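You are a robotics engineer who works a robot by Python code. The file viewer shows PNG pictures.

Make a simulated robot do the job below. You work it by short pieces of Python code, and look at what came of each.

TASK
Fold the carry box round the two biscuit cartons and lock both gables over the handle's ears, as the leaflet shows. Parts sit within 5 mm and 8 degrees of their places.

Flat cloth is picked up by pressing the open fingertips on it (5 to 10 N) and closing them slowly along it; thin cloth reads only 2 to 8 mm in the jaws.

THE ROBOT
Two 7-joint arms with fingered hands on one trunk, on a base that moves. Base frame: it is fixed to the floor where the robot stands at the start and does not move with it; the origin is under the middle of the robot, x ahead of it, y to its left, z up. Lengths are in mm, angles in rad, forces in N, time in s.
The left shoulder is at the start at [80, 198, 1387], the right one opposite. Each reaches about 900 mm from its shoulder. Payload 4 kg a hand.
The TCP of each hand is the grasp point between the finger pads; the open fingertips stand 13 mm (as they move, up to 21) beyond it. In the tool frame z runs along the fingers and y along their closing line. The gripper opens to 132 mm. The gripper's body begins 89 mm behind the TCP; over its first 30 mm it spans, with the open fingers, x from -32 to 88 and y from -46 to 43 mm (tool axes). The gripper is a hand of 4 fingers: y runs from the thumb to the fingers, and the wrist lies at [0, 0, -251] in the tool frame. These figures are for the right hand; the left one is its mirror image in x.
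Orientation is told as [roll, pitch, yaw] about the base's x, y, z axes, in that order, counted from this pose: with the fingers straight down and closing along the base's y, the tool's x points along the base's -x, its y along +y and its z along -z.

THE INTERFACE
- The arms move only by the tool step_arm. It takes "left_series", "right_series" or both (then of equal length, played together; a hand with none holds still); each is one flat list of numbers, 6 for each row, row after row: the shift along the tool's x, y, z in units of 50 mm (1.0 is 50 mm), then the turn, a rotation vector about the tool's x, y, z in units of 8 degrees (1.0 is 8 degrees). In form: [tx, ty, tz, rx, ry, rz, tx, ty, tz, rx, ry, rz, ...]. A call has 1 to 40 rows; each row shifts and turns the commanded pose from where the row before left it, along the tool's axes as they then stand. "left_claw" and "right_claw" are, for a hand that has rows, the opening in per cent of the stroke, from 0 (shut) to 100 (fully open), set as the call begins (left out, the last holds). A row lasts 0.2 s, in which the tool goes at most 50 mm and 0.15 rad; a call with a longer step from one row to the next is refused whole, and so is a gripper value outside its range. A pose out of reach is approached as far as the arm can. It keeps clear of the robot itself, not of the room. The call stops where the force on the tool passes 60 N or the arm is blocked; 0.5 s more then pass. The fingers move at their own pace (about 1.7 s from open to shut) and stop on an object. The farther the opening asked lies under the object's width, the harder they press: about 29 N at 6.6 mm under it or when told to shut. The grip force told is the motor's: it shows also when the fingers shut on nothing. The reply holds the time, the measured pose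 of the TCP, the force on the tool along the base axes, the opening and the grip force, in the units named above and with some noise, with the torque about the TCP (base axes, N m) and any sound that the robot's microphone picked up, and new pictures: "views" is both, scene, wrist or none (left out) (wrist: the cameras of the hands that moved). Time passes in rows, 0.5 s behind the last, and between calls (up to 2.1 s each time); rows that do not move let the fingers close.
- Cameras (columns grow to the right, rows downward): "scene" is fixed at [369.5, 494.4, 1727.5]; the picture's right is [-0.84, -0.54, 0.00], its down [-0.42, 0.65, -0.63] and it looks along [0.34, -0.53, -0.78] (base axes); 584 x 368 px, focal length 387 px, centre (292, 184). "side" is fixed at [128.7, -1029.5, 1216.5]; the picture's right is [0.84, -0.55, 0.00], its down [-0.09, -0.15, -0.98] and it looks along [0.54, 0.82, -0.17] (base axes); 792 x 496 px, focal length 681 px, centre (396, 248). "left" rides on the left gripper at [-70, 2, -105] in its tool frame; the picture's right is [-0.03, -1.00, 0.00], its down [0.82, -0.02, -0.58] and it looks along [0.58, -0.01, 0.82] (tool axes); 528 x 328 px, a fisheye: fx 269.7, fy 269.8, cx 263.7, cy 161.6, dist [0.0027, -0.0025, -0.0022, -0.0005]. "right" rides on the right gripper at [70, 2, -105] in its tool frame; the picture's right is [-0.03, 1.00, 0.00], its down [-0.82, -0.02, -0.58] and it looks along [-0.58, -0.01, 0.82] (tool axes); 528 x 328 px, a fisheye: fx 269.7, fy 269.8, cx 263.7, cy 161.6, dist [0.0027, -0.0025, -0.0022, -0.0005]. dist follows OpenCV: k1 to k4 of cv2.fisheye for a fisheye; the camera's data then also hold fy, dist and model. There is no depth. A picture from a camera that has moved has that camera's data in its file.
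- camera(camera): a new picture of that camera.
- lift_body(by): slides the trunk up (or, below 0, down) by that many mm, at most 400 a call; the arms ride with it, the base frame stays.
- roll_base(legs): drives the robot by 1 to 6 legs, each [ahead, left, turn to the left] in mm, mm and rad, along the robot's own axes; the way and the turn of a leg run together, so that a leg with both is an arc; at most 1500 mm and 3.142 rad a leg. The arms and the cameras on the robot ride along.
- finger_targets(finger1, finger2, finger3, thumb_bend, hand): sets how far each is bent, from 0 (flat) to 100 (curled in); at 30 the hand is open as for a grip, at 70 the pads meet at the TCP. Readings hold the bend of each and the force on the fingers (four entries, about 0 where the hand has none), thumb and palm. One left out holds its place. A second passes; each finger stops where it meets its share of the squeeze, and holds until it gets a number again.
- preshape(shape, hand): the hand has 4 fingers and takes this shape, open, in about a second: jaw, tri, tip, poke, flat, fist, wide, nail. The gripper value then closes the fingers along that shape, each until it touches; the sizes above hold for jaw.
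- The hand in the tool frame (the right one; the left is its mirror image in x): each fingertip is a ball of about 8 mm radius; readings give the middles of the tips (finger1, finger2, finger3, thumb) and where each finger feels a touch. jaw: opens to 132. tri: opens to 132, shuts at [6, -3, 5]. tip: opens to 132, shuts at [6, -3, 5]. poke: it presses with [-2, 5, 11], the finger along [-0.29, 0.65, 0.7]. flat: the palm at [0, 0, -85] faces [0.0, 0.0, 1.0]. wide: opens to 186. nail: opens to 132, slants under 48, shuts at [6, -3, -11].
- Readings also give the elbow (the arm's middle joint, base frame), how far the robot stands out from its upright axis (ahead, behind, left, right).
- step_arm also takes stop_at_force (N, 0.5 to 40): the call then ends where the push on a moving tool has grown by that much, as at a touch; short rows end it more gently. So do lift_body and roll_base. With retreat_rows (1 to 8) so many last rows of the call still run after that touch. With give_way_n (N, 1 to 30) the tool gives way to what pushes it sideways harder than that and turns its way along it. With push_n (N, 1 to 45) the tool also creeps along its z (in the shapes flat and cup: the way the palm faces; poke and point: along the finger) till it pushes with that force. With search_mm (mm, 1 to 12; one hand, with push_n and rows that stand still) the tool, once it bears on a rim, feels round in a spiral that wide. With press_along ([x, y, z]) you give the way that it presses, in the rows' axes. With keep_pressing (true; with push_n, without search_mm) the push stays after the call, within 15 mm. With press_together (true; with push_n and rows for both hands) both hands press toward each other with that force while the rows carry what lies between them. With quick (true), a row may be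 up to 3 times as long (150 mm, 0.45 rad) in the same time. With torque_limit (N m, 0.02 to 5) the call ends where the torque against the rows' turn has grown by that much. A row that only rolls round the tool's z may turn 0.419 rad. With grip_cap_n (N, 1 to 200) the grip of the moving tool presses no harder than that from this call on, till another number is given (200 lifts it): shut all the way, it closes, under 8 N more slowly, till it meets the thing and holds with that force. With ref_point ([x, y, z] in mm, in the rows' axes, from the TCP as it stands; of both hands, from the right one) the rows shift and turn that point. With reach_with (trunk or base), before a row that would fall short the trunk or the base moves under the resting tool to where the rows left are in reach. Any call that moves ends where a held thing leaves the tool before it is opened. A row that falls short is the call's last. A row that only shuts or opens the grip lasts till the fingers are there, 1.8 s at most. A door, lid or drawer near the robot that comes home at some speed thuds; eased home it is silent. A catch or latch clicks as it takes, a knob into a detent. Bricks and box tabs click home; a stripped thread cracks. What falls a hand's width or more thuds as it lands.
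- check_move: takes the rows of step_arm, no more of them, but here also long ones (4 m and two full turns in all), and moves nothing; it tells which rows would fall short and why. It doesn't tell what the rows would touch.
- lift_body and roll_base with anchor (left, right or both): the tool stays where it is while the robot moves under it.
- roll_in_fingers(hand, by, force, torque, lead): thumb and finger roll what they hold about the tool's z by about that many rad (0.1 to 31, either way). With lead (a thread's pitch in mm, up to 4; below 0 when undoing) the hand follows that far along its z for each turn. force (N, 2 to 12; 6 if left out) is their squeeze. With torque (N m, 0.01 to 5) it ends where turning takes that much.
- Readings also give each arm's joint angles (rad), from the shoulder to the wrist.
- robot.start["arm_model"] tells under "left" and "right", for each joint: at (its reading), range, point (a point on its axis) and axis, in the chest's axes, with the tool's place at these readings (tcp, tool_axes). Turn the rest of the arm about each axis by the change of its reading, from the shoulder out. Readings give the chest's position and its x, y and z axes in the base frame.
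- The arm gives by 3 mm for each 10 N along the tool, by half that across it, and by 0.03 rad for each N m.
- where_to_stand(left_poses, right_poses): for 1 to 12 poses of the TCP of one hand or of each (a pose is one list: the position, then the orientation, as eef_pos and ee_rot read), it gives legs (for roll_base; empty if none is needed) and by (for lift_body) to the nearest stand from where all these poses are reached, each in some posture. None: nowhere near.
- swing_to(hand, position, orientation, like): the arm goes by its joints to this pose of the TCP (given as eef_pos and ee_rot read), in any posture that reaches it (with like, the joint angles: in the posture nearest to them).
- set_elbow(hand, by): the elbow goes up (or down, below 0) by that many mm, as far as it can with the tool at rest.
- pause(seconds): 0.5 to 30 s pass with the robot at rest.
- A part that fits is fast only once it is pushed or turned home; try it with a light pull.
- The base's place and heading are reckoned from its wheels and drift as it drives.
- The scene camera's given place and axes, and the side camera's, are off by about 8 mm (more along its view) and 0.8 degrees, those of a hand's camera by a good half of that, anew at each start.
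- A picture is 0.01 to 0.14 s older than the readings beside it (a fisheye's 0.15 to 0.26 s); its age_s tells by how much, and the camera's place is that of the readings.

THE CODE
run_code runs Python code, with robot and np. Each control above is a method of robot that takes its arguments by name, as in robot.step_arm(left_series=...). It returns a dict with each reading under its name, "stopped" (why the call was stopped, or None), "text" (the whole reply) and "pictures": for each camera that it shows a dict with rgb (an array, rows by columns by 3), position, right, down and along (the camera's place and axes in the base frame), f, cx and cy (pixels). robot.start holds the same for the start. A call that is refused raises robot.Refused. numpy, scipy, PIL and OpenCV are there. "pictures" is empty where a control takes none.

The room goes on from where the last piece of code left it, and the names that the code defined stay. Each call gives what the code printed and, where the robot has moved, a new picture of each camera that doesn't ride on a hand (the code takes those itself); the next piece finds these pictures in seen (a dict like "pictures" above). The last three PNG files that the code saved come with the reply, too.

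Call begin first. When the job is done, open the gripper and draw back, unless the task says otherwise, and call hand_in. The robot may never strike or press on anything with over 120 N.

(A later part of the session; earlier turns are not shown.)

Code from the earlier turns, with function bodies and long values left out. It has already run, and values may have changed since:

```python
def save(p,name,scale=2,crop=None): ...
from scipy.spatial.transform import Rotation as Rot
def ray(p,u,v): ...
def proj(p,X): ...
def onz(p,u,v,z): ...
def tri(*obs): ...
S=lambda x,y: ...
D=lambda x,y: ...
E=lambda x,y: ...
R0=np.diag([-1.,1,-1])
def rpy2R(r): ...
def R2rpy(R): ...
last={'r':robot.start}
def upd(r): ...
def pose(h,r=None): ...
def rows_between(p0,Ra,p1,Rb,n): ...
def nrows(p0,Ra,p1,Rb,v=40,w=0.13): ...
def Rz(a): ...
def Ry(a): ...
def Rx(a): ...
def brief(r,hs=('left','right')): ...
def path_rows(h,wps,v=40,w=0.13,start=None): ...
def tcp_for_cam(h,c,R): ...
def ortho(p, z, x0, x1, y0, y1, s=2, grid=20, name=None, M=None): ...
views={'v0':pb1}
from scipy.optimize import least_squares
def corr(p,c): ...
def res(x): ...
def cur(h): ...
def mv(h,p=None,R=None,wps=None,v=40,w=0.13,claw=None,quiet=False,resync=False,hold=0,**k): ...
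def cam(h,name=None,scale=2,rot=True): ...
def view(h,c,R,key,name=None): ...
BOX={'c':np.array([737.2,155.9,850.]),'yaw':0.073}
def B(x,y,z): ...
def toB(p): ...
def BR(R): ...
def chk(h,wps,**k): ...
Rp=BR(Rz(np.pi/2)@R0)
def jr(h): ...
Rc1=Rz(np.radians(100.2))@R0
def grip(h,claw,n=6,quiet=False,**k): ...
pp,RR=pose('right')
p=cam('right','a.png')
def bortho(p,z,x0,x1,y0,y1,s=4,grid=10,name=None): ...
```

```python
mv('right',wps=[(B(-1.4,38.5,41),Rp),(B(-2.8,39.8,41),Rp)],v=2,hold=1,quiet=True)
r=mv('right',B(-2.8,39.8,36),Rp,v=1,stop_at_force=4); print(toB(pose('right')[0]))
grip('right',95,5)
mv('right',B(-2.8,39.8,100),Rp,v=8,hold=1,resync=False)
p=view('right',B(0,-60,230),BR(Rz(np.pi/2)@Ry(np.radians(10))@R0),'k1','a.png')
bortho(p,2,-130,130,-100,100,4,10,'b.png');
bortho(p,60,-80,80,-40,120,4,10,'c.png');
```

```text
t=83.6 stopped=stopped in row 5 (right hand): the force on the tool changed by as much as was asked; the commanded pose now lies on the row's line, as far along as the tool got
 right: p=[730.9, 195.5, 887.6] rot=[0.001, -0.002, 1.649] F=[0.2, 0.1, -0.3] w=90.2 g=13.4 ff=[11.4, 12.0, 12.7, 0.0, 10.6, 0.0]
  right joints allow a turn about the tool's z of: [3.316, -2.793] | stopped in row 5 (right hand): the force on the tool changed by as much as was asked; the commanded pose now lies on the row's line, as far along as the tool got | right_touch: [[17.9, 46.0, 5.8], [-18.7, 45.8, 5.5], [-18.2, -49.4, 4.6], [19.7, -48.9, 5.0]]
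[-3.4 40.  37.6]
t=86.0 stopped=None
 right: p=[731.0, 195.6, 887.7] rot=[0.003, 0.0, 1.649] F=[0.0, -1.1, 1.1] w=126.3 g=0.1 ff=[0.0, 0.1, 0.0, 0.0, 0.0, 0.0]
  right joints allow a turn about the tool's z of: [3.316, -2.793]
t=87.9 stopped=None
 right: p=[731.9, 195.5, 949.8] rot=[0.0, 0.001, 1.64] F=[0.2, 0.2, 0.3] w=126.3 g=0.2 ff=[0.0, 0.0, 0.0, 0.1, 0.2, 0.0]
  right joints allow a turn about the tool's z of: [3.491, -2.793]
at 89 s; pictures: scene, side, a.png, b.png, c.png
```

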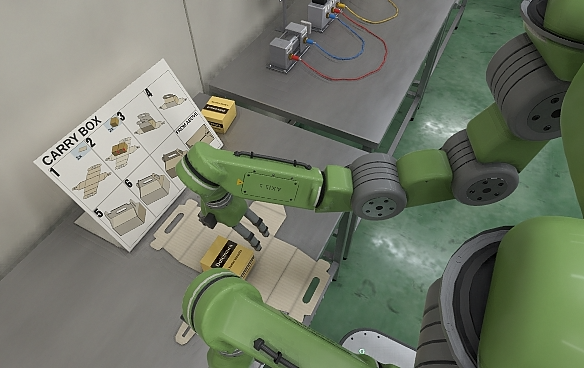

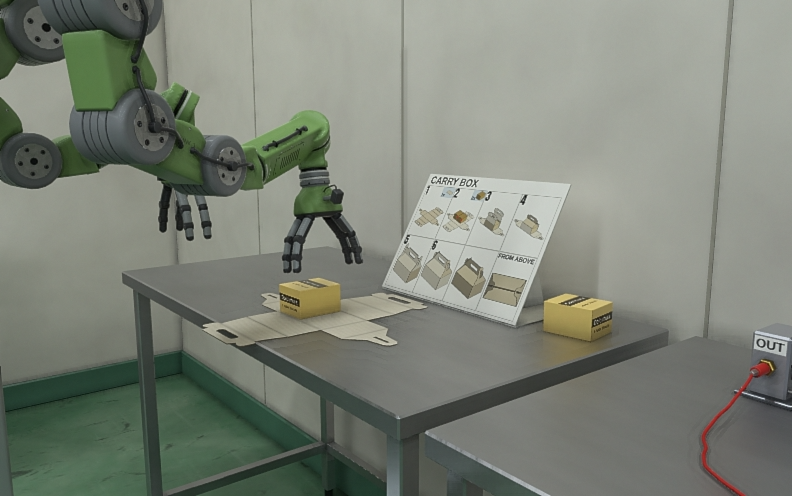

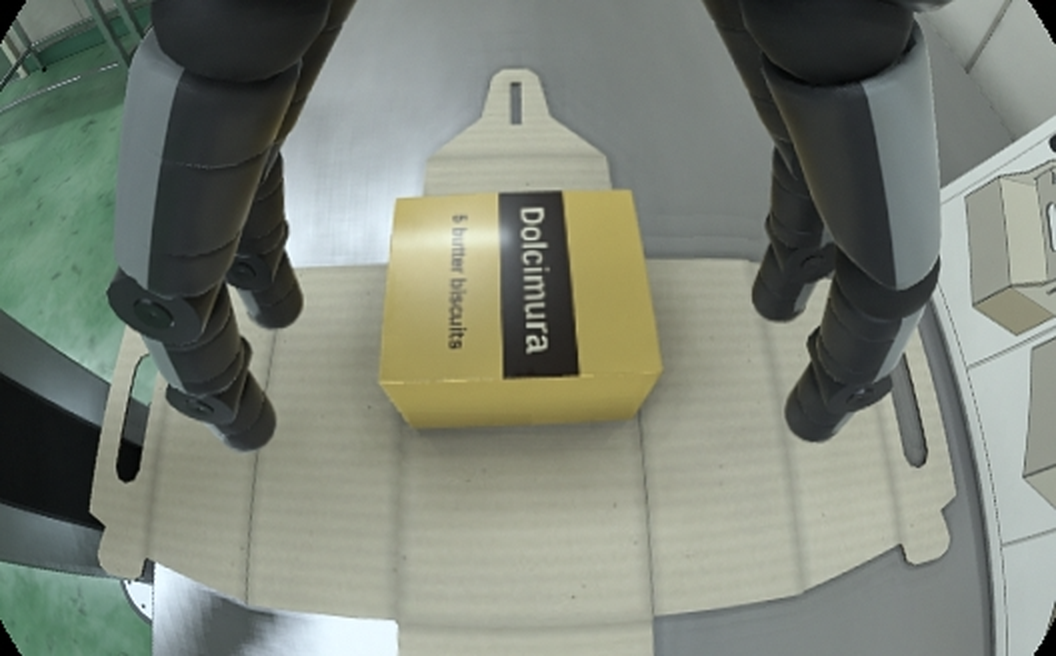

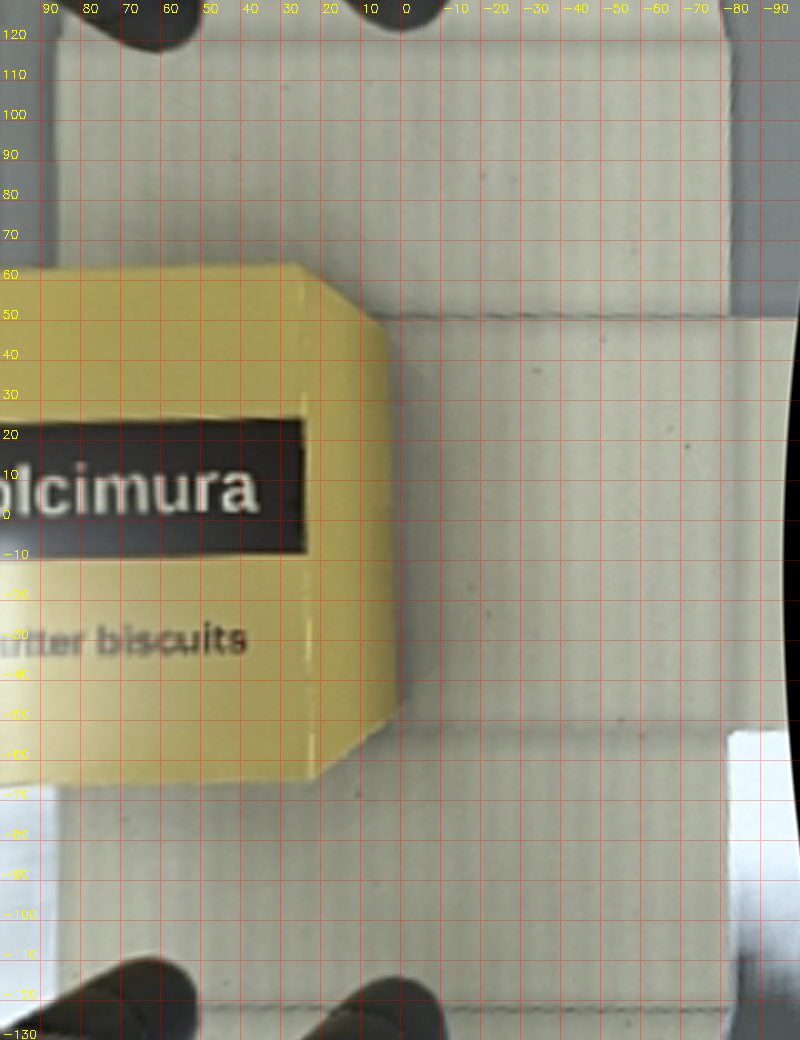

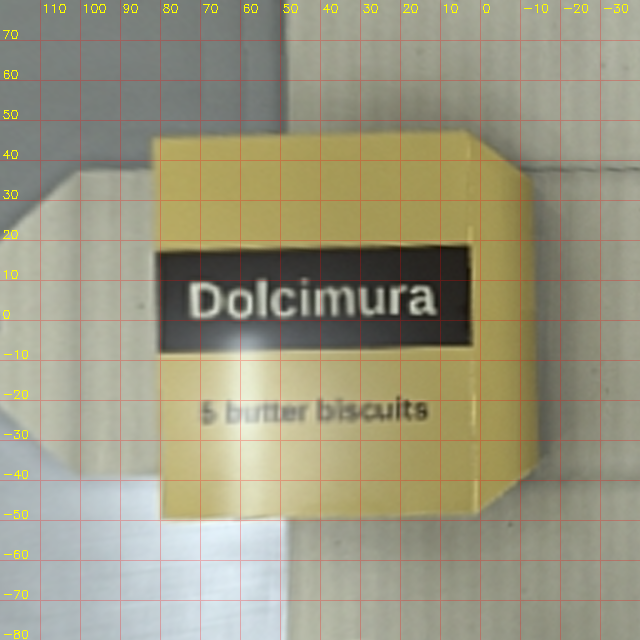

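```python
AM=robot.start['arm_model']
def fk(h,q,chest=None,axes=None):
    m=AM[h]; R=np.eye(3); t=np.zeros(3); pts=[]; ax=[]
    for i in range(7):
        p=np.array(m['point'][i]); a=np.array(m['axis'][i]); a=a/np.linalg.norm(a)
        pts.append(R@p+t); ax.append(R@a)
        Ri=Rot.from_rotvec(a*(q[i]-m['at'][i])).as_matrix()
        t=R@(p-Ri@p)+t; R=R@Ri
    tcp=R@np.array(m['tcp'])+t; Rt=R@np.array(m['tool_axes']).T
    c=np.array(chest if chest is not None else last['r']['chest position']); A=np.array(axes if axes is not None else last['r']['chest axes']).T
    return c+A@tcp,A@Rt,np.array([c+A@p for p in pts])
def ik(h,p,R,q0=None,chest=None,tries=1):
    rg=np.array(AM[h]['range']); q0=np.array(q0 if q0 is not None else last['r'][h+'_joint angles']); best=None
    def f(q):
        a,b,_=fk(h,q,chest); return np.r_[(a-p),200*Rot.from_matrix(b.T@R).as_rotvec(),0.3*(q-qs)]
    for k in range(tries):
        qs=q0 if k==0 else rg[:,0]+np.random.rand(7)*(rg[:,1]-rg[:,0])
        s=least_squares(f,np.clip(qs,rg[:,0]+1e-3,rg[:,1]-1e-3),bounds=(rg[:,0],rg[:,1]))
        e=np.linalg.norm(s.fun[:6])
        if best is None or e<best[1]-0.3: best=(s.x,e)
        if e<0.5: break
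    return best
for h in('left','right'):
    a,b,pts=fk(h,last['r'][h+'_joint angles']); print(a,pose(h)[0]); print(pts)
for tilt in (30,40,50):
  Rc2=Rz(np.radians(13.4))@Ry(-np.radians(tilt))@R0
  for dz in (0,-100,-150,-200,-250):
    q,e=ik('right',np.array([1085.4,-203.4,887]),Rc2,chest=np.array(last['r']['chest position'])+[0,0,dz]); print(tilt,dz,np.round(q,2).tolist(),round(e,1))
```

```text
[ 537.   379.  1017.1] [ 537.5  379.3 1016.6]
[[ 285.8  332.1 1489.7]
 [ 285.7  332.  1389.7]
 [ 145.1  305.6 1301.7]
 [ 251.7  325.6 1168.5]
 [ 353.6  344.7 1178.4]
 [ 537.2  379.1 1268.5]
 [ 537.2  379.1 1198.5]]
[739.6 147.8 963.9] [739.4 146.  962.6]
[[ 319.   -61.5 1490.1]
 [ 318.9  -61.5 1390. ]
 [ 338.3  -49.9 1223.6]
 [ 476.6   33.5 1165.3]
 [ 565.3   87.1 1156.5]
 [ 736.5  190.6 1211.6]
 [ 737.4  178.6 1142.7]]
30 0 [0.24, 1.1, -0.21, 0.4, 2.86, 0.78, 1.1] 77.0
30 -100 [0.27, 1.19, -0.21, 0.54, 2.86, 1.13, 0.89] 50.0
30 -150 [0.28, 1.25, -0.21, 0.59, 2.86, 1.28, 0.81] 39.4
30 -200 [0.3, 1.31, -0.21, 0.61, 2.86, 1.4, 0.74] 30.4
30 -250 [0.31, 1.39, -0.21, 0.6, 2.86, 1.49, 0.69] 23.4
40 0 [0.23, 1.08, -0.21, 0.34, 2.86, 0.55, 1.27] 75.9
40 -100 [0.26, 1.09, -0.21, 0.69, 2.86, 1.07, 0.96] 55.7
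40 -150 [0.28, 1.12, -0.21, 0.8, 2.86, 1.25, 0.85] 46.7
40 -200 [0.3, 1.16, -0.21, 0.87, 2.86, 1.4, 0.77] 38.1
40 -250 [0.31, 1.22, -0.21, 0.9, 2.86, 1.52, 0.71] 30.2
50 0 [0.24, 1.12, -0.21, 0.12, 2.86, 0.11, 1.55] 76.2
50 -100 [0.24, 0.98, -0.21, 0.83, 2.86, 0.94, 1.08] 67.6
50 -150 [0.26, 0.99, -0.21, 0.98, 2.86, 1.16, 0.95] 60.7
50 -200 [0.28, 1.03, -0.21, 1.07, 2.86, 1.32, 0.86] 53.3
50 -250 [0.3, 1.08, -0.21, 1.12, 2.86, 1.46, 0.79] 45.8
at 89 s; pictures: none, as the robot has not moved
```

```python
for tilt in (0,15,25,35,45):
    Rc2=Rz(np.radians(13.4))@Ry(-np.radians(tilt))@R0
    e=R2rpy(Rc2).tolist()
    t=robot.where_to_stand(right_poses=[[1085.4,-203.4,887]+e,[1085.4,-203.4,960]+e])['text']; print(tilt,t.replace('\n',' '))
    for dz in (-100,-200,-300):
        q,er=ik('right',np.array([1085.4,-203.4,887]),Rc2,chest=np.array(last['r']['chest position'])+[60,-60,dz],tries=8); print('   ',tilt,dz,np.round(q,2).tolist(),round(er,1))
```

```text
0 legs: None by: None
    0 -100 [0.2, 1.34, -0.21, 0.33, 2.71, 1.5, 0.79] 51.6
    0 -200 [0.2, 1.49, -0.21, 0.33, 2.61, 1.74, 0.69] 41.5
    0 -300 [0.2, 1.64, -0.21, 0.33, 2.51, 1.95, 0.59] 41.1
15 legs: [[0.0, -375.0, 0.0], [0.0, 0.0, 1.047]] by: -200.0
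    15 -100 [0.23, 1.32, -0.21, 0.34, 2.86, 1.35, 0.78] 15.5
    15 -200 [0.23, 1.48, -0.21, 0.33, 2.77, 1.59, 0.7] 4.1
    15 -300 [0.23, 1.63, -0.21, 0.33, 2.68, 1.8, 0.63] 3.0
25 legs: [[0.0, -375.0, 0.0], [0.0, 0.0, 1.047]] by: -200.0
    25 -100 [0.26, 1.04, -0.0, 0.54, 0.58, -1.39, -1.62] 0.0
    25 -200 [0.26, 0.96, 0.29, 0.58, 2.79, 1.7, 0.65] 0.0
    25 -300 [0.26, 1.08, 0.33, 0.58, 2.68, 1.94, 0.57] 0.0
35 legs: [[0.0, -225.0, 0.0], [0.0, 0.0, 0.524]] by: -200.0
    35 -100 [0.28, 0.7, 0.7, 0.03, 0.6, -1.05, -1.85] 0.0
    35 -200 [0.28, 0.67, 0.58, 0.61, 0.71, -1.55, -1.55] 0.0
    35 -300 [0.29, 0.83, 0.52, 0.75, 2.8, 1.85, 0.61] 0.0
45 legs: [[0.0, -150.0, 0.0], [0.0, 0.0, 0.524]] by: -300.0
    45 -100 [0.31, 0.5, 0.48, 0.65, 0.7, -1.11, -1.85] 0.0
    45 -200 [0.31, 0.51, 0.58, 0.82, 0.75, -1.42, -1.63] 0.0
    45 -300 [0.31, 0.86, 0.07, 1.29, 0.89, -1.81, -1.37] 0.0
at 89 s; pictures: scene, side
```

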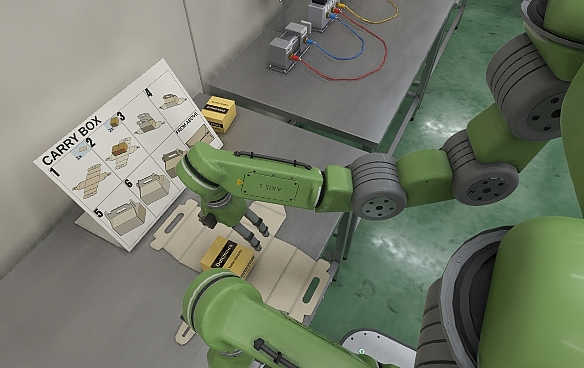

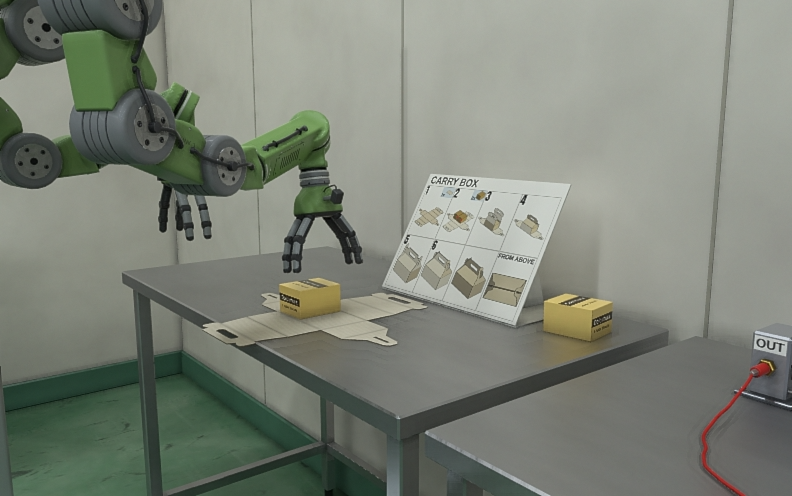

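```python
mv('right',(760,-100,1060),Rz(-0.2)@Ry(-np.radians(15))@R0,v=30,hold=1); jr('right')
r=upd(robot.roll_base(legs=[[0,-225,0],[0,0,0.55]])); CMD={'left':None,'right':None}; brief(r); print(r['robot x, y, heading'],r['stands out'])
```

```text
t=92.6 stopped=None
 right: p=[758.4, -99.6, 1059.5] rot=[0.002, -0.267, -0.206] F=[0.3, -0.6, 0.0] w=126.3 g=0.0 ff=[0.0, 0.0, 0.0, 0.1, 0.0, 0.1]
  right joints allow a turn about the tool's z of: [2.618, -3.84]
   q [0.148, -0.162, 0.942, 1.473, 2.007, 2.637, 0.595] elbow [432.8, -68.4, 1137.5] chest [222.1, 128.2, 1396.7]
t=96.1 stopped=None
 left: p=[377.9, 276.1, 1017.2] rot=[0.0, 0.002, 0.639] F=[-0.1, 0.2, -0.2] w=131.8 g=0.1 ff=[0.1, 0.0, 0.1, 0.0, 0.1, 0.1]
 right: p=[817.9, -13.3, 1059.0] rot=[0.0, -0.266, 0.351] F=[0.7, -0.5, -0.9] w=126.3 g=0.1 ff=[0.0, 0.1, 0.0, 0.0, 0.0, 0.1]
[242.6, -101.0, 0.645] [567.0, 275.0, 306.0, 357.0]
at 96 s; pictures: scene, side
```

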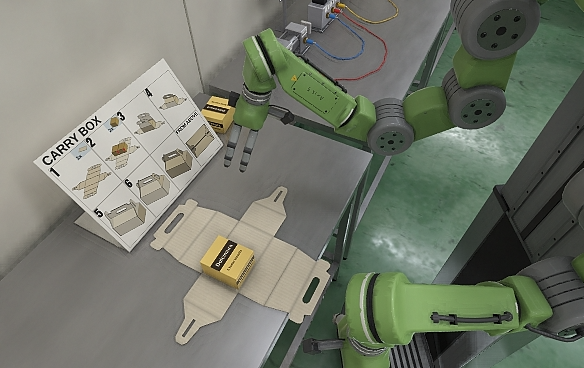

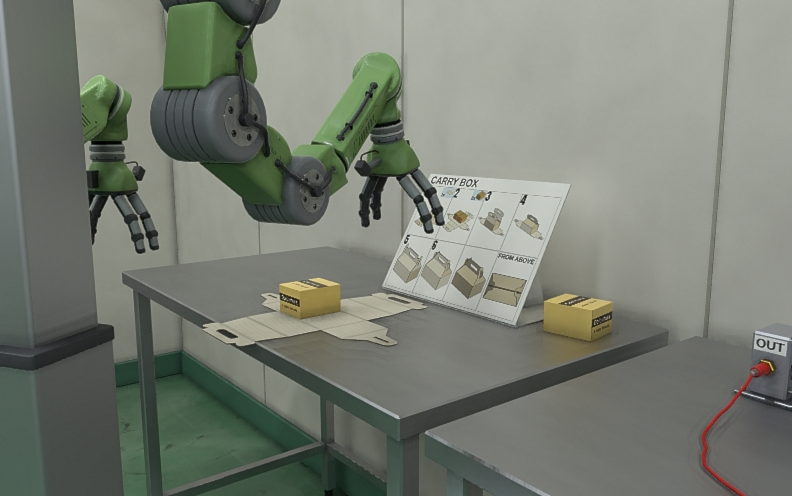

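```python
Rc2=Rz(np.radians(13.4))@Ry(-np.radians(25))@R0
mv('right',(990,-235,1170),Rc2,v=30,hold=1); jr('right')
r=upd(robot.lift_body(by=-170)); CMD={'left':None,'right':None}; brief(r); jr('right')
g2=np.array([1085.4,-203.4,885]); 
chk('right',[(g2-Rc2[:,2]*90,Rc2),(g2,Rc2),(g2+[0,0,40],Rc2)])
p=cam('right','a.png')
ortho(p,908,980,1180,-300,-60,4,10,'b.png');
```

```text
t=99.6 stopped=None
 right: p=[989.2, -234.4, 1169.3] rot=[-0.001, -0.436, 0.238] F=[1.0, -0.9, 0.2] w=126.3 g=0.1 ff=[0.0, 0.1, 0.1, 0.0, 0.0, 0.0]
  right joints allow a turn about the tool's z of: [2.967, -3.491]
   q [0.737, 0.325, 0.846, 1.19, 2.286, 2.525, 0.316] elbow [645.2, -235.5, 1205.4] chest [242.2, -104.0, 1396.5]
t=102.2 stopped=None
 left: p=[378.0, 275.5, 847.5] rot=[0.0, 0.002, 0.639] F=[0.4, 0.0, -0.2] w=131.8 g=0.1 ff=[0.1, 0.0, 0.0, 0.0, 0.0, 0.0]
 right: p=[987.7, -235.8, 999.9] rot=[-0.002, -0.438, 0.237] F=[-0.2, 0.6, -0.1] w=126.3 g=0.1 ff=[0.0, 0.0, 0.1, 0.0, 0.1, 0.1]
   q [0.737, 0.335, 0.82, 1.211, 2.279, 2.534, 0.309] elbow [644.5, -234.8, 1034.4] chest [241.0, -102.9, 1228.6]
every row is in reach
right fingertips at the last pose, as now bent (base frame): [[1057.0, -137.0, 912.0], [1088.0, -129.0, 927.0], [1120.0, -267.0, 928.0], [1089.0, -275.0, 912.0]]
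at 102 s; pictures: scene, side, a.png, b.png
```

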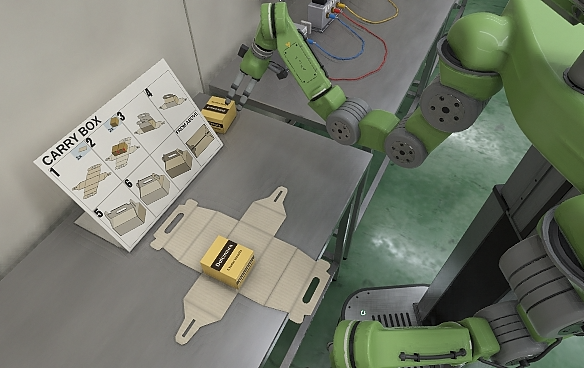

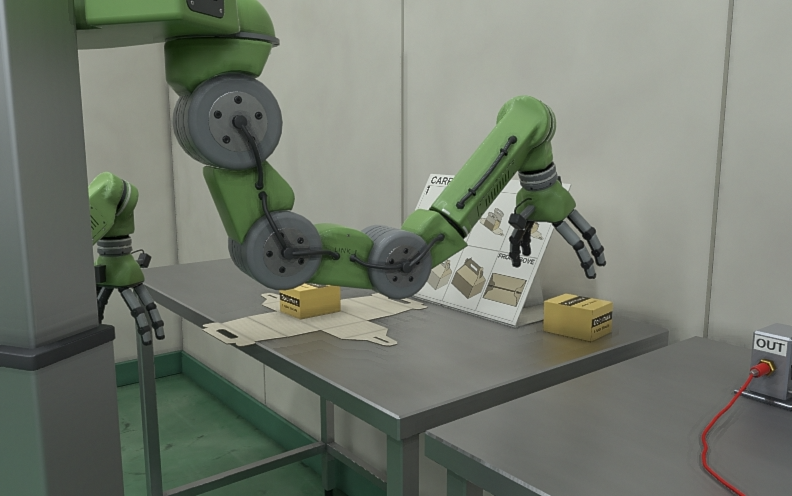

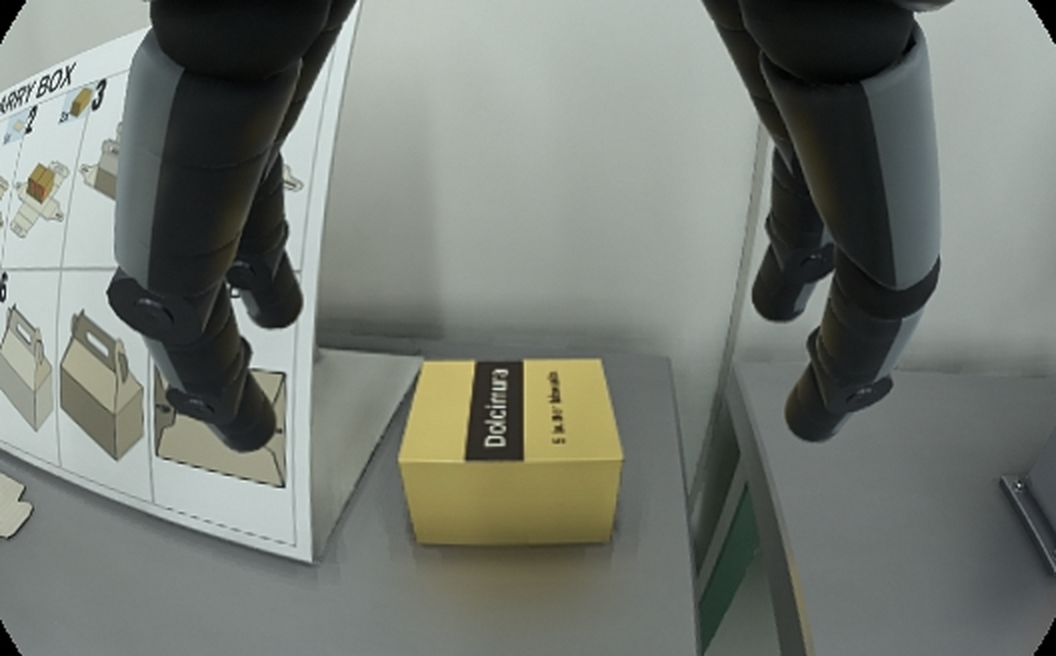

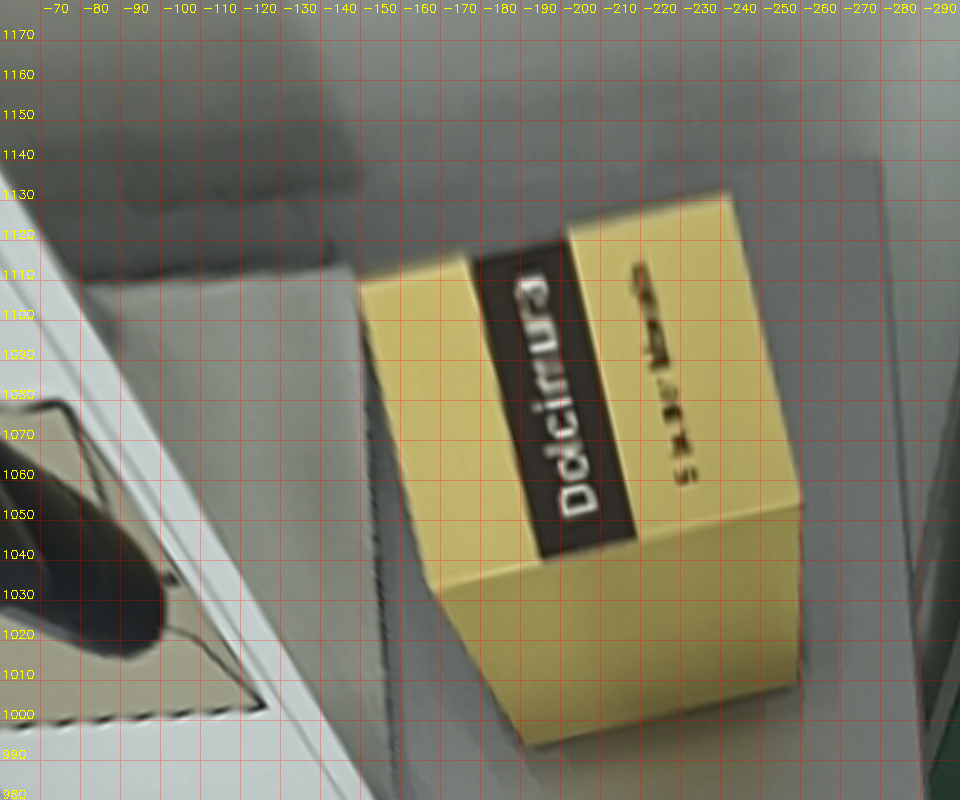

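```python
F=lambda p,x,y,s=2:(p,527-(x/s-0.5+0.0),327-(y/s-0.5))
print(onz(*F(p,315,563),850),onz(*F(p,420,356),852),onz(*F(p,418,543),850),onz(*F(p,612,542),850))
g2=np.array([1082,-205,884.])
mv('right',g2-Rc2[:,2]*80,Rc2,v=10,hold=2,claw=87); jr('right')
p=cam('right','a.png')
ortho(p,908,980,1180,-300,-60,4,10,'b.png');
```

```text
[1005.8 -122.1  850. ] [1196.  -104.6  852. ] [1033.9 -167.4  850. ] [1055.6 -261.   850. ]
t=104.2 stopped=None
 right: p=[1050.1, -211.4, 956.5] rot=[-0.001, -0.432, 0.228] F=[0.4, 0.3, 0.3] w=113.2 g=0.1 ff=[0.0, 0.1, 0.1, 0.0, 0.1, 0.1]
  right joints allow a turn about the tool's z of: [2.443, -3.665]
   q [0.679, 0.55, 0.531, 1.105, 2.478, 2.199, 0.571] elbow [676.5, -226.3, 1038.7] chest [241.5, -102.8, 1228.5]
at 104 s; pictures: scene, side, a.png, b.png
```

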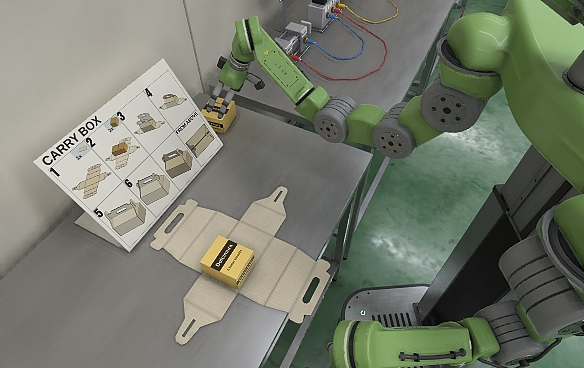

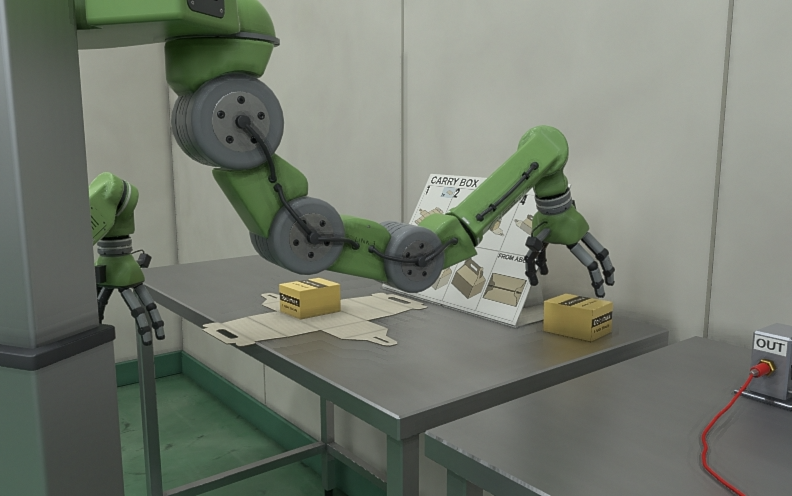

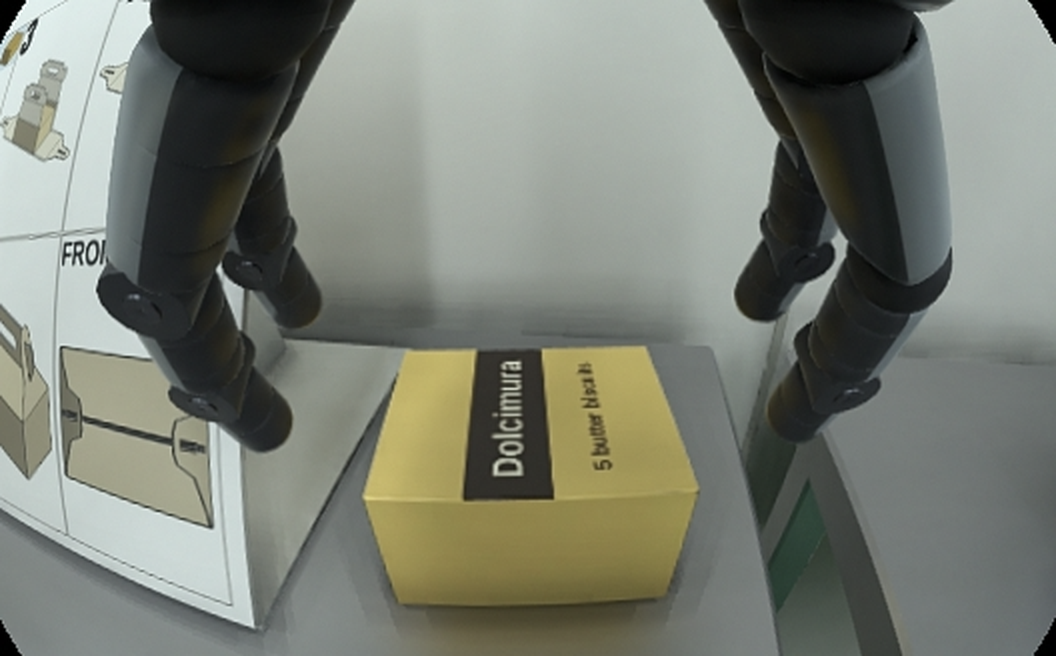

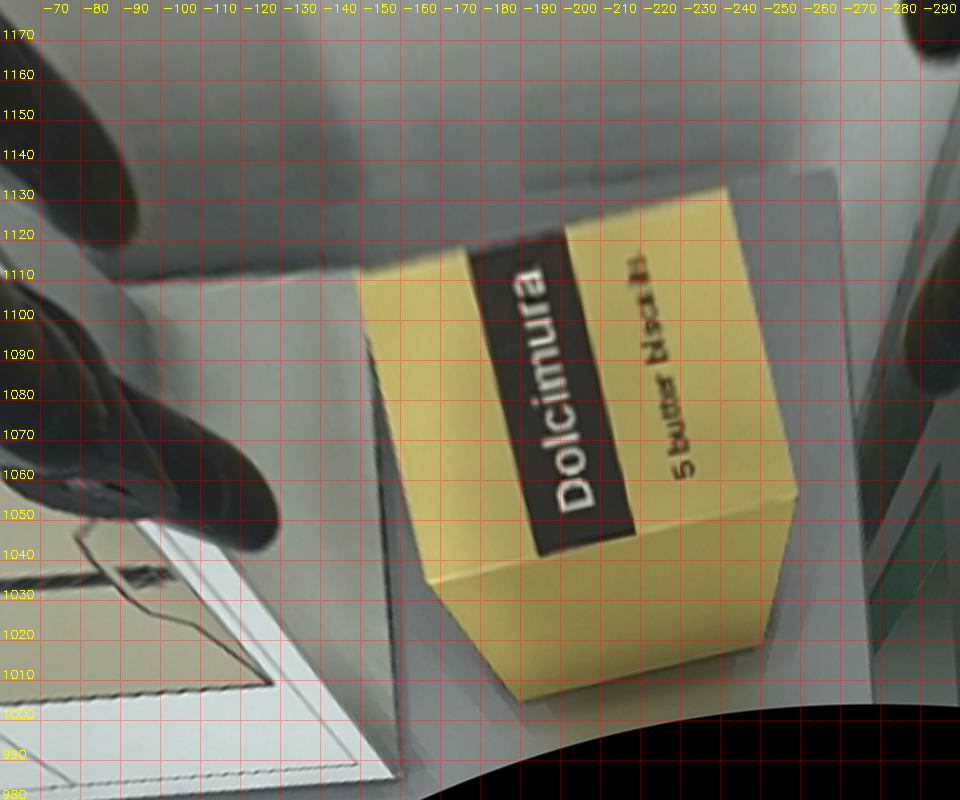

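```python
r=mv('right',g2+[0,-0.5,0],Rc2,v=5,hold=1,stop_at_force=3); jr('right')
p=cam('right','a.png')
```

```text
t=108.0 stopped=None
 right: p=[1083.7, -203.4, 882.9] rot=[-0.001, -0.432, 0.228] F=[-0.4, -0.2, 0.4] w=113.2 g=0.1 ff=[0.1, 0.1, 0.1, 0.0, 0.0, 0.1]
  right joints allow a turn about the tool's z of: [2.269, -3.84]
   q [0.661, 0.649, 0.323, 0.988, 2.655, 1.862, 0.745] elbow [681.7, -220.1, 1030.7] chest [242.6, -102.8, 1228.7]
at 108 s; pictures: scene, side, a.png
```

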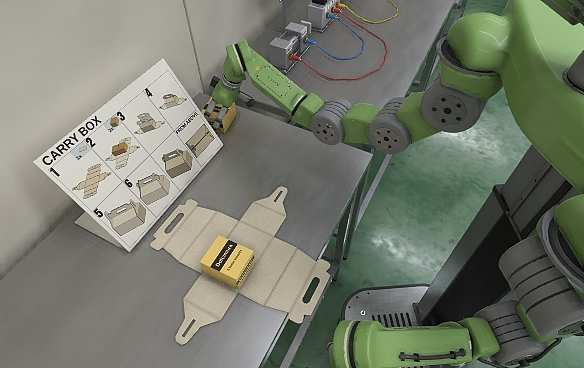

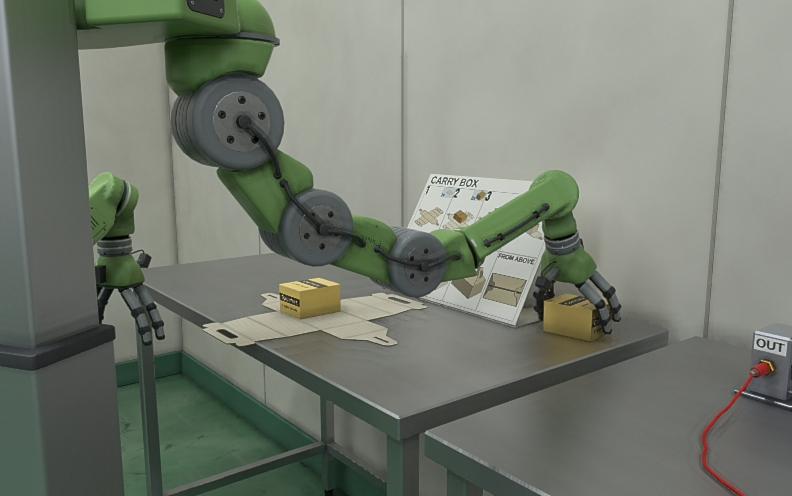

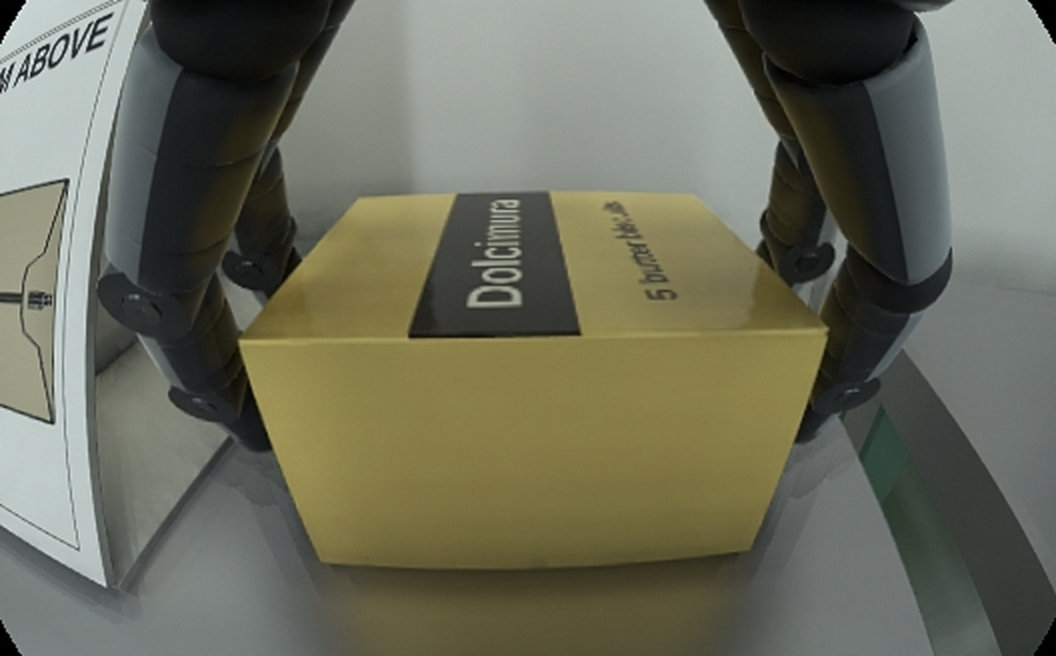

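```python
grip('right',60,5,grip_cap_n=14)
grasp2=pose('right')
mv('right',g2+[-2,-3,15],Rc2,v=5,hold=1)
mv('right',wps=[((1040,-225,930),Rc2),((940,-235,1000),Rc2)],v=12,hold=1); jr('right')
p=cam('right','a.png')
pl=robot.start['pictures']['left']
for (u,v) in [(580,115),(485,200),(740,200),(600,96)]:
    print([onz(pl,u/2,v/2,z) for z in (200,250,300)])
```

```text
t=109.7 stopped=None
 right: p=[1083.7, -203.6, 882.9] rot=[-0.001, -0.432, 0.228] F=[0.6, -0.2, -0.1] w=90.4 g=13.7 ff=[11.0, 10.3, 12.6, 0.0, 8.8, 0.0]
  right joints allow a turn about the tool's z of: [2.269, -3.84] | right_touch: [[17.6, 46.3, 5.8], [-18.7, 46.9, 6.1], [-18.0, -47.4, 4.9], [19.4, -49.2, 5.1]]
t=111.0 stopped=None
 right: p=[1080.9, -206.7, 898.6] rot=[-0.001, -0.432, 0.228] F=[0.1, 0.3, -0.5] w=90.4 g=13.9 ff=[11.1, 10.3, 12.7, 0.0, 8.8, 0.1]
  right joints allow a turn about the tool's z of: [2.269, -3.665] | right_touch: [[17.8, 46.8, 5.3], [-17.8, 48.4, 6.3], [-17.7, -46.9, 5.2], [19.3, -49.3, 5.3]]
t=114.8 stopped=None
 right: p=[940.0, -233.1, 999.5] rot=[-0.001, -0.433, 0.228] F=[-0.1, 0.7, -0.6] w=90.4 g=13.7 ff=[11.0, 10.4, 12.7, 0.0, 8.7, 0.0]
  right joints allow a turn about the tool's z of: [2.967, -3.491] | right_touch: [[18.3, 45.8, 5.3], [-17.2, 47.1, 5.5], [-17.7, -48.1, 4.7], [18.8, -48.8, 5.1]]
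   q [0.742, 0.133, 0.988, 1.306, 2.159, 2.683, 0.199] elbow [612.9, -233.0, 1022.8] chest [242.1, -102.9, 1228.7]
[array([220.9,  62.2, 200. ]), array([232.5,  67.3, 250. ]), array([244.1,  72.4, 300. ])]
[array([ 61.2, 220.7, 200. ]), array([ 81.7, 216.9, 250. ]), array([102.3, 213.1, 300. ])]
[array([  85.4, -248.1,  200. ]), array([ 104.6, -225.5,  250. ]), array([ 123.7, -203. ,  300. ])]
[array([255.7,  31. , 200. ]), array([265.3,  37.9, 250. ]), array([274.9,  44.8, 300. ])]
at 115 s; pictures: scene, side, a.png
```

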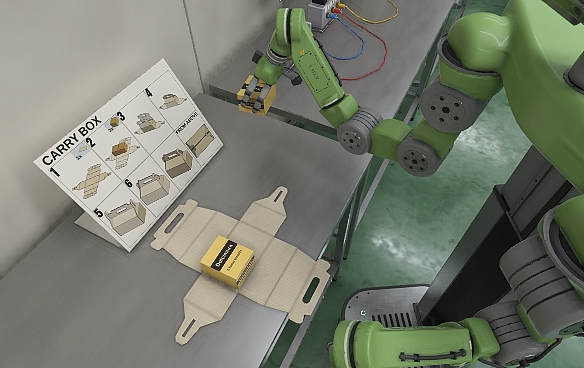

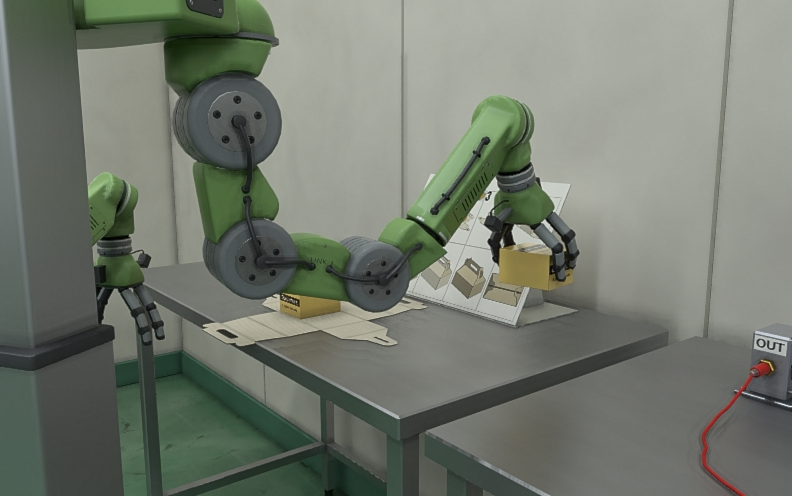

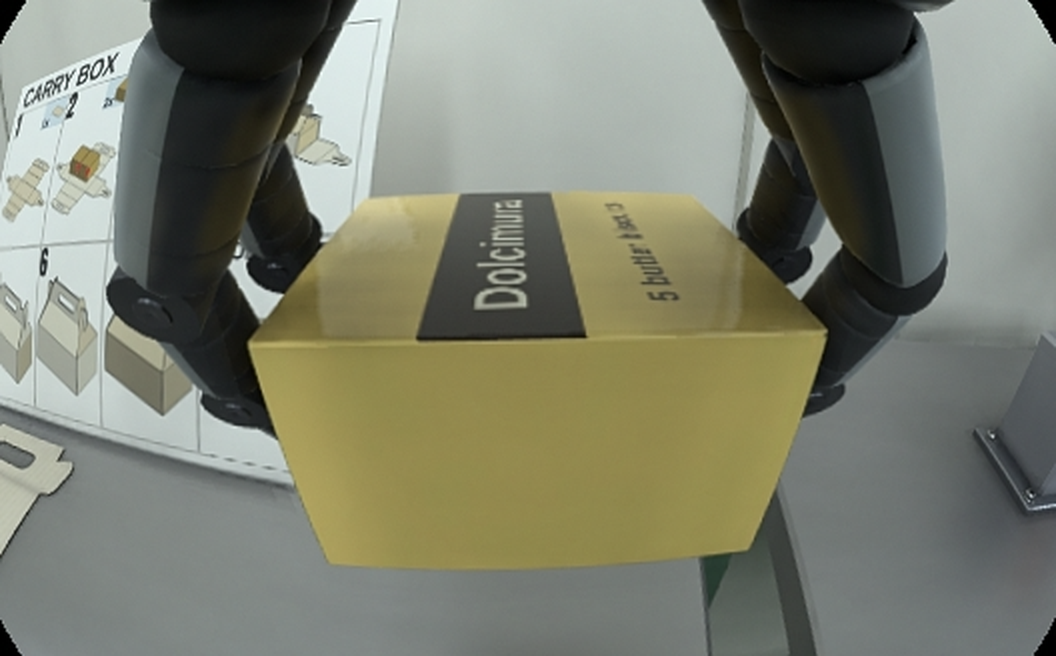

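```python
r=upd(robot.lift_body(by=170)); CMD={'left':None,'right':None}
mv('right',(800,-20,1080),Rz(0.9)@Ry(-np.radians(25))@R0,v=25,w=0.1,hold=1); jr('right')
x,y,th=last['r']['robot x, y, heading']
r=upd(robot.roll_base(legs=[[0,0,0.073-th]])); x,y,th=r['robot x, y, heading']; print(x,y,th)
d=Rz(-th)@(B(-475,0,0)-[x,y,0]); print(d)
r=upd(robot.roll_base(legs=[[0,float(d[1]),0],[float(d[0]),0,0.073-th]])); CMD={'left':None,'right':None}; brief(r); print(r['robot x, y, heading'],r['stands out'])
```

```text
t=120.5 stopped=None
 right: p=[801.6, -21.1, 1079.8] rot=[-0.003, -0.437, 0.903] F=[-0.2, 0.1, -0.8] w=90.4 g=14.5 ff=[11.0, 10.5, 12.7, 0.0, 8.7, 0.0]
  right joints allow a turn about the tool's z of: [2.967, -3.316] | right_touch: [[18.2, 46.2, 4.5], [-18.1, 47.7, 5.8], [-18.6, -48.2, 5.6], [19.0, -49.0, 4.8]]
   q [0.297, -0.318, 0.991, 1.641, 2.403, 2.492, 0.159] elbow [500.4, -184.9, 1128.4] chest [241.1, -102.5, 1396.7]
235.4 -101.7 0.061
[ 41.6 220.8 850. ]
t=125.7 stopped=None
 left: p=[591.1, 370.2, 1016.4] rot=[-0.001, 0.005, 0.074] F=[0.6, 0.4, -0.2] w=131.8 g=0.0 ff=[0.1, 0.1, 0.0, 0.0, 0.0, 0.0]
 right: p=[789.7, -107.1, 1078.2] rot=[-0.003, -0.432, 0.335] F=[-0.3, 0.5, -0.3] w=90.8 g=14.1 ff=[11.0, 11.2, 13.2, 0.0, 9.0, 0.1]
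  right_touch: [[17.6, 46.2, 5.9], [-19.0, 45.5, 5.3], [-17.6, -49.2, 4.9], [17.3, -49.5, 5.4]]
[270.5, 126.9, 0.073] [548.0, 275.0, 306.0, 351.0]
at 126 s; pictures: scene, side
```

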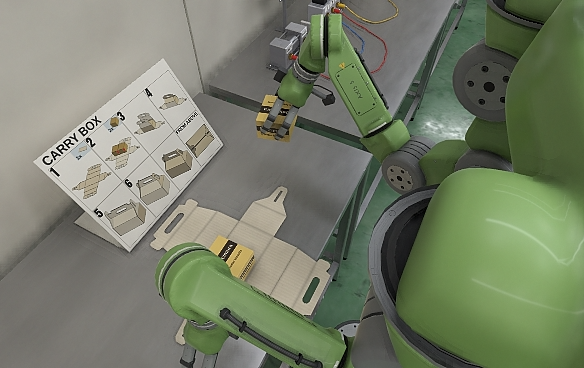

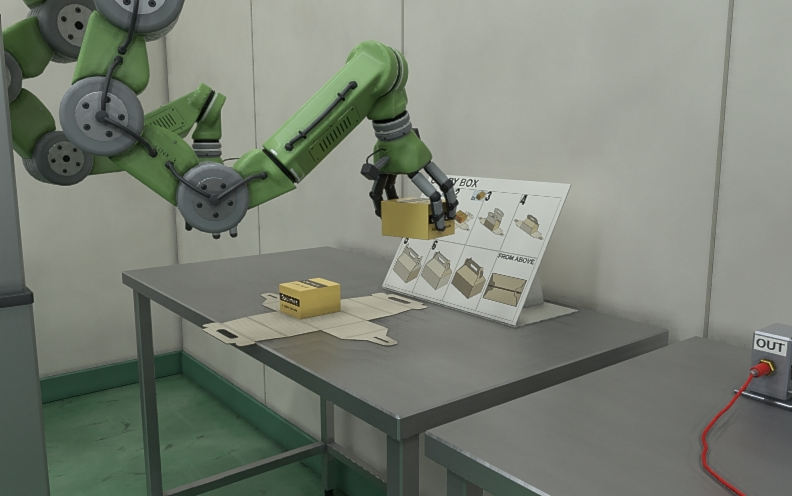

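```python
RL=BR(Rz(np.pi/2)@R0)
chk('left',[(B(0,200,170),RL)])
chk('left',[(B(-120,200,130),BR(R0)),(B(0,200,130),BR(R0)),(B(0,200,170),RL)])
q,e=ik('left',B(0,200,170),RL); print(np.round(q,2).tolist(),e); jr('left')
```

```text
every row is in reach
left fingertips at the last pose, as now bent (base frame): [[645.0, 368.0, 1016.0], [647.0, 333.0, 1016.0], [795.0, 343.0, 1017.0], [792.0, 379.0, 1017.0]]
every row is in reach
left fingertips at the last pose, as now bent (base frame): [[645.0, 368.0, 1016.0], [647.0, 332.0, 1016.0], [795.0, 343.0, 1016.0], [792.0, 379.0, 1016.0]]
[0.0, -0.33, 1.21, 1.18, 1.84, 2.86, -1.3] 0.0009742655768470691
   q [0.101, -1.004, 1.466, 1.546, 2.0, 2.691, -2.812] elbow [300.7, 323.0, 1173.3] chest [275.2, 124.5, 1397.5]
at 126 s; pictures: scene, side
```

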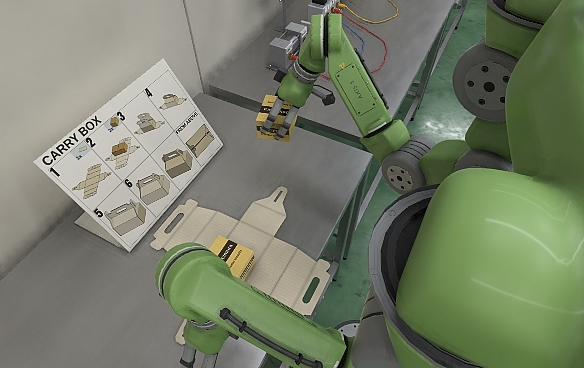

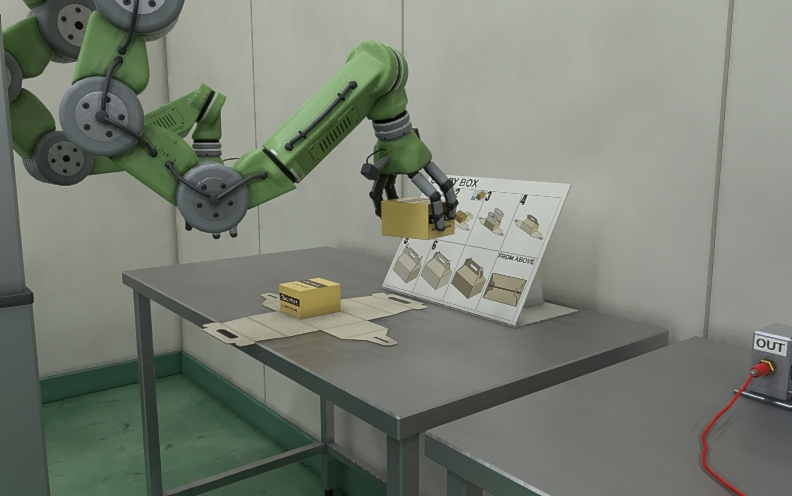

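```python
def lview(key,p,R,name,rng):
    mv('left',p,R,v=25,w=0.1,hold=3,quiet=True); q=cam('left'); views[key]=q; bortho(q,2,*rng,2.5,20,name); return q
lview('l0',B(-10,130,130),BR(Rz(np.pi/2)@R0),'a.png',(-200,200,-200,260)); jr('left')
lview('l1',B(-70,70,130),BR(Rz(np.pi*0.98)@R0),'b.png',(-200,200,-200,260)); jr('left')
mv('left',B(0,100,130),BR(Rz(np.pi/2)@R0),v=25,w=0.1,quiet=True)
lview('l2',B(60,70,130),BR(Rz(0.1)@R0),'c.png',(-200,200,-200,260)); jr('left')
```

```text
q [-0.183, -0.323, 1.061, 1.25, 2.053, 2.625, -0.904] elbow [419.0, 316.2, 1147.1] chest [270.9, 123.6, 1401.2]
   q [-0.394, -0.44, 0.986, 1.449, 2.035, 2.642, 0.798] elbow [373.7, 312.4, 1140.1] chest [270.1, 124.4, 1416.4]
   q [-0.286, -0.068, 1.197, 0.639, 2.361, 2.199, -1.963] elbow [486.7, 295.1, 1211.6] chest [270.5, 124.4, 1416.4]
at 141 s; pictures: scene, side, a.png, b.png, c.png
```

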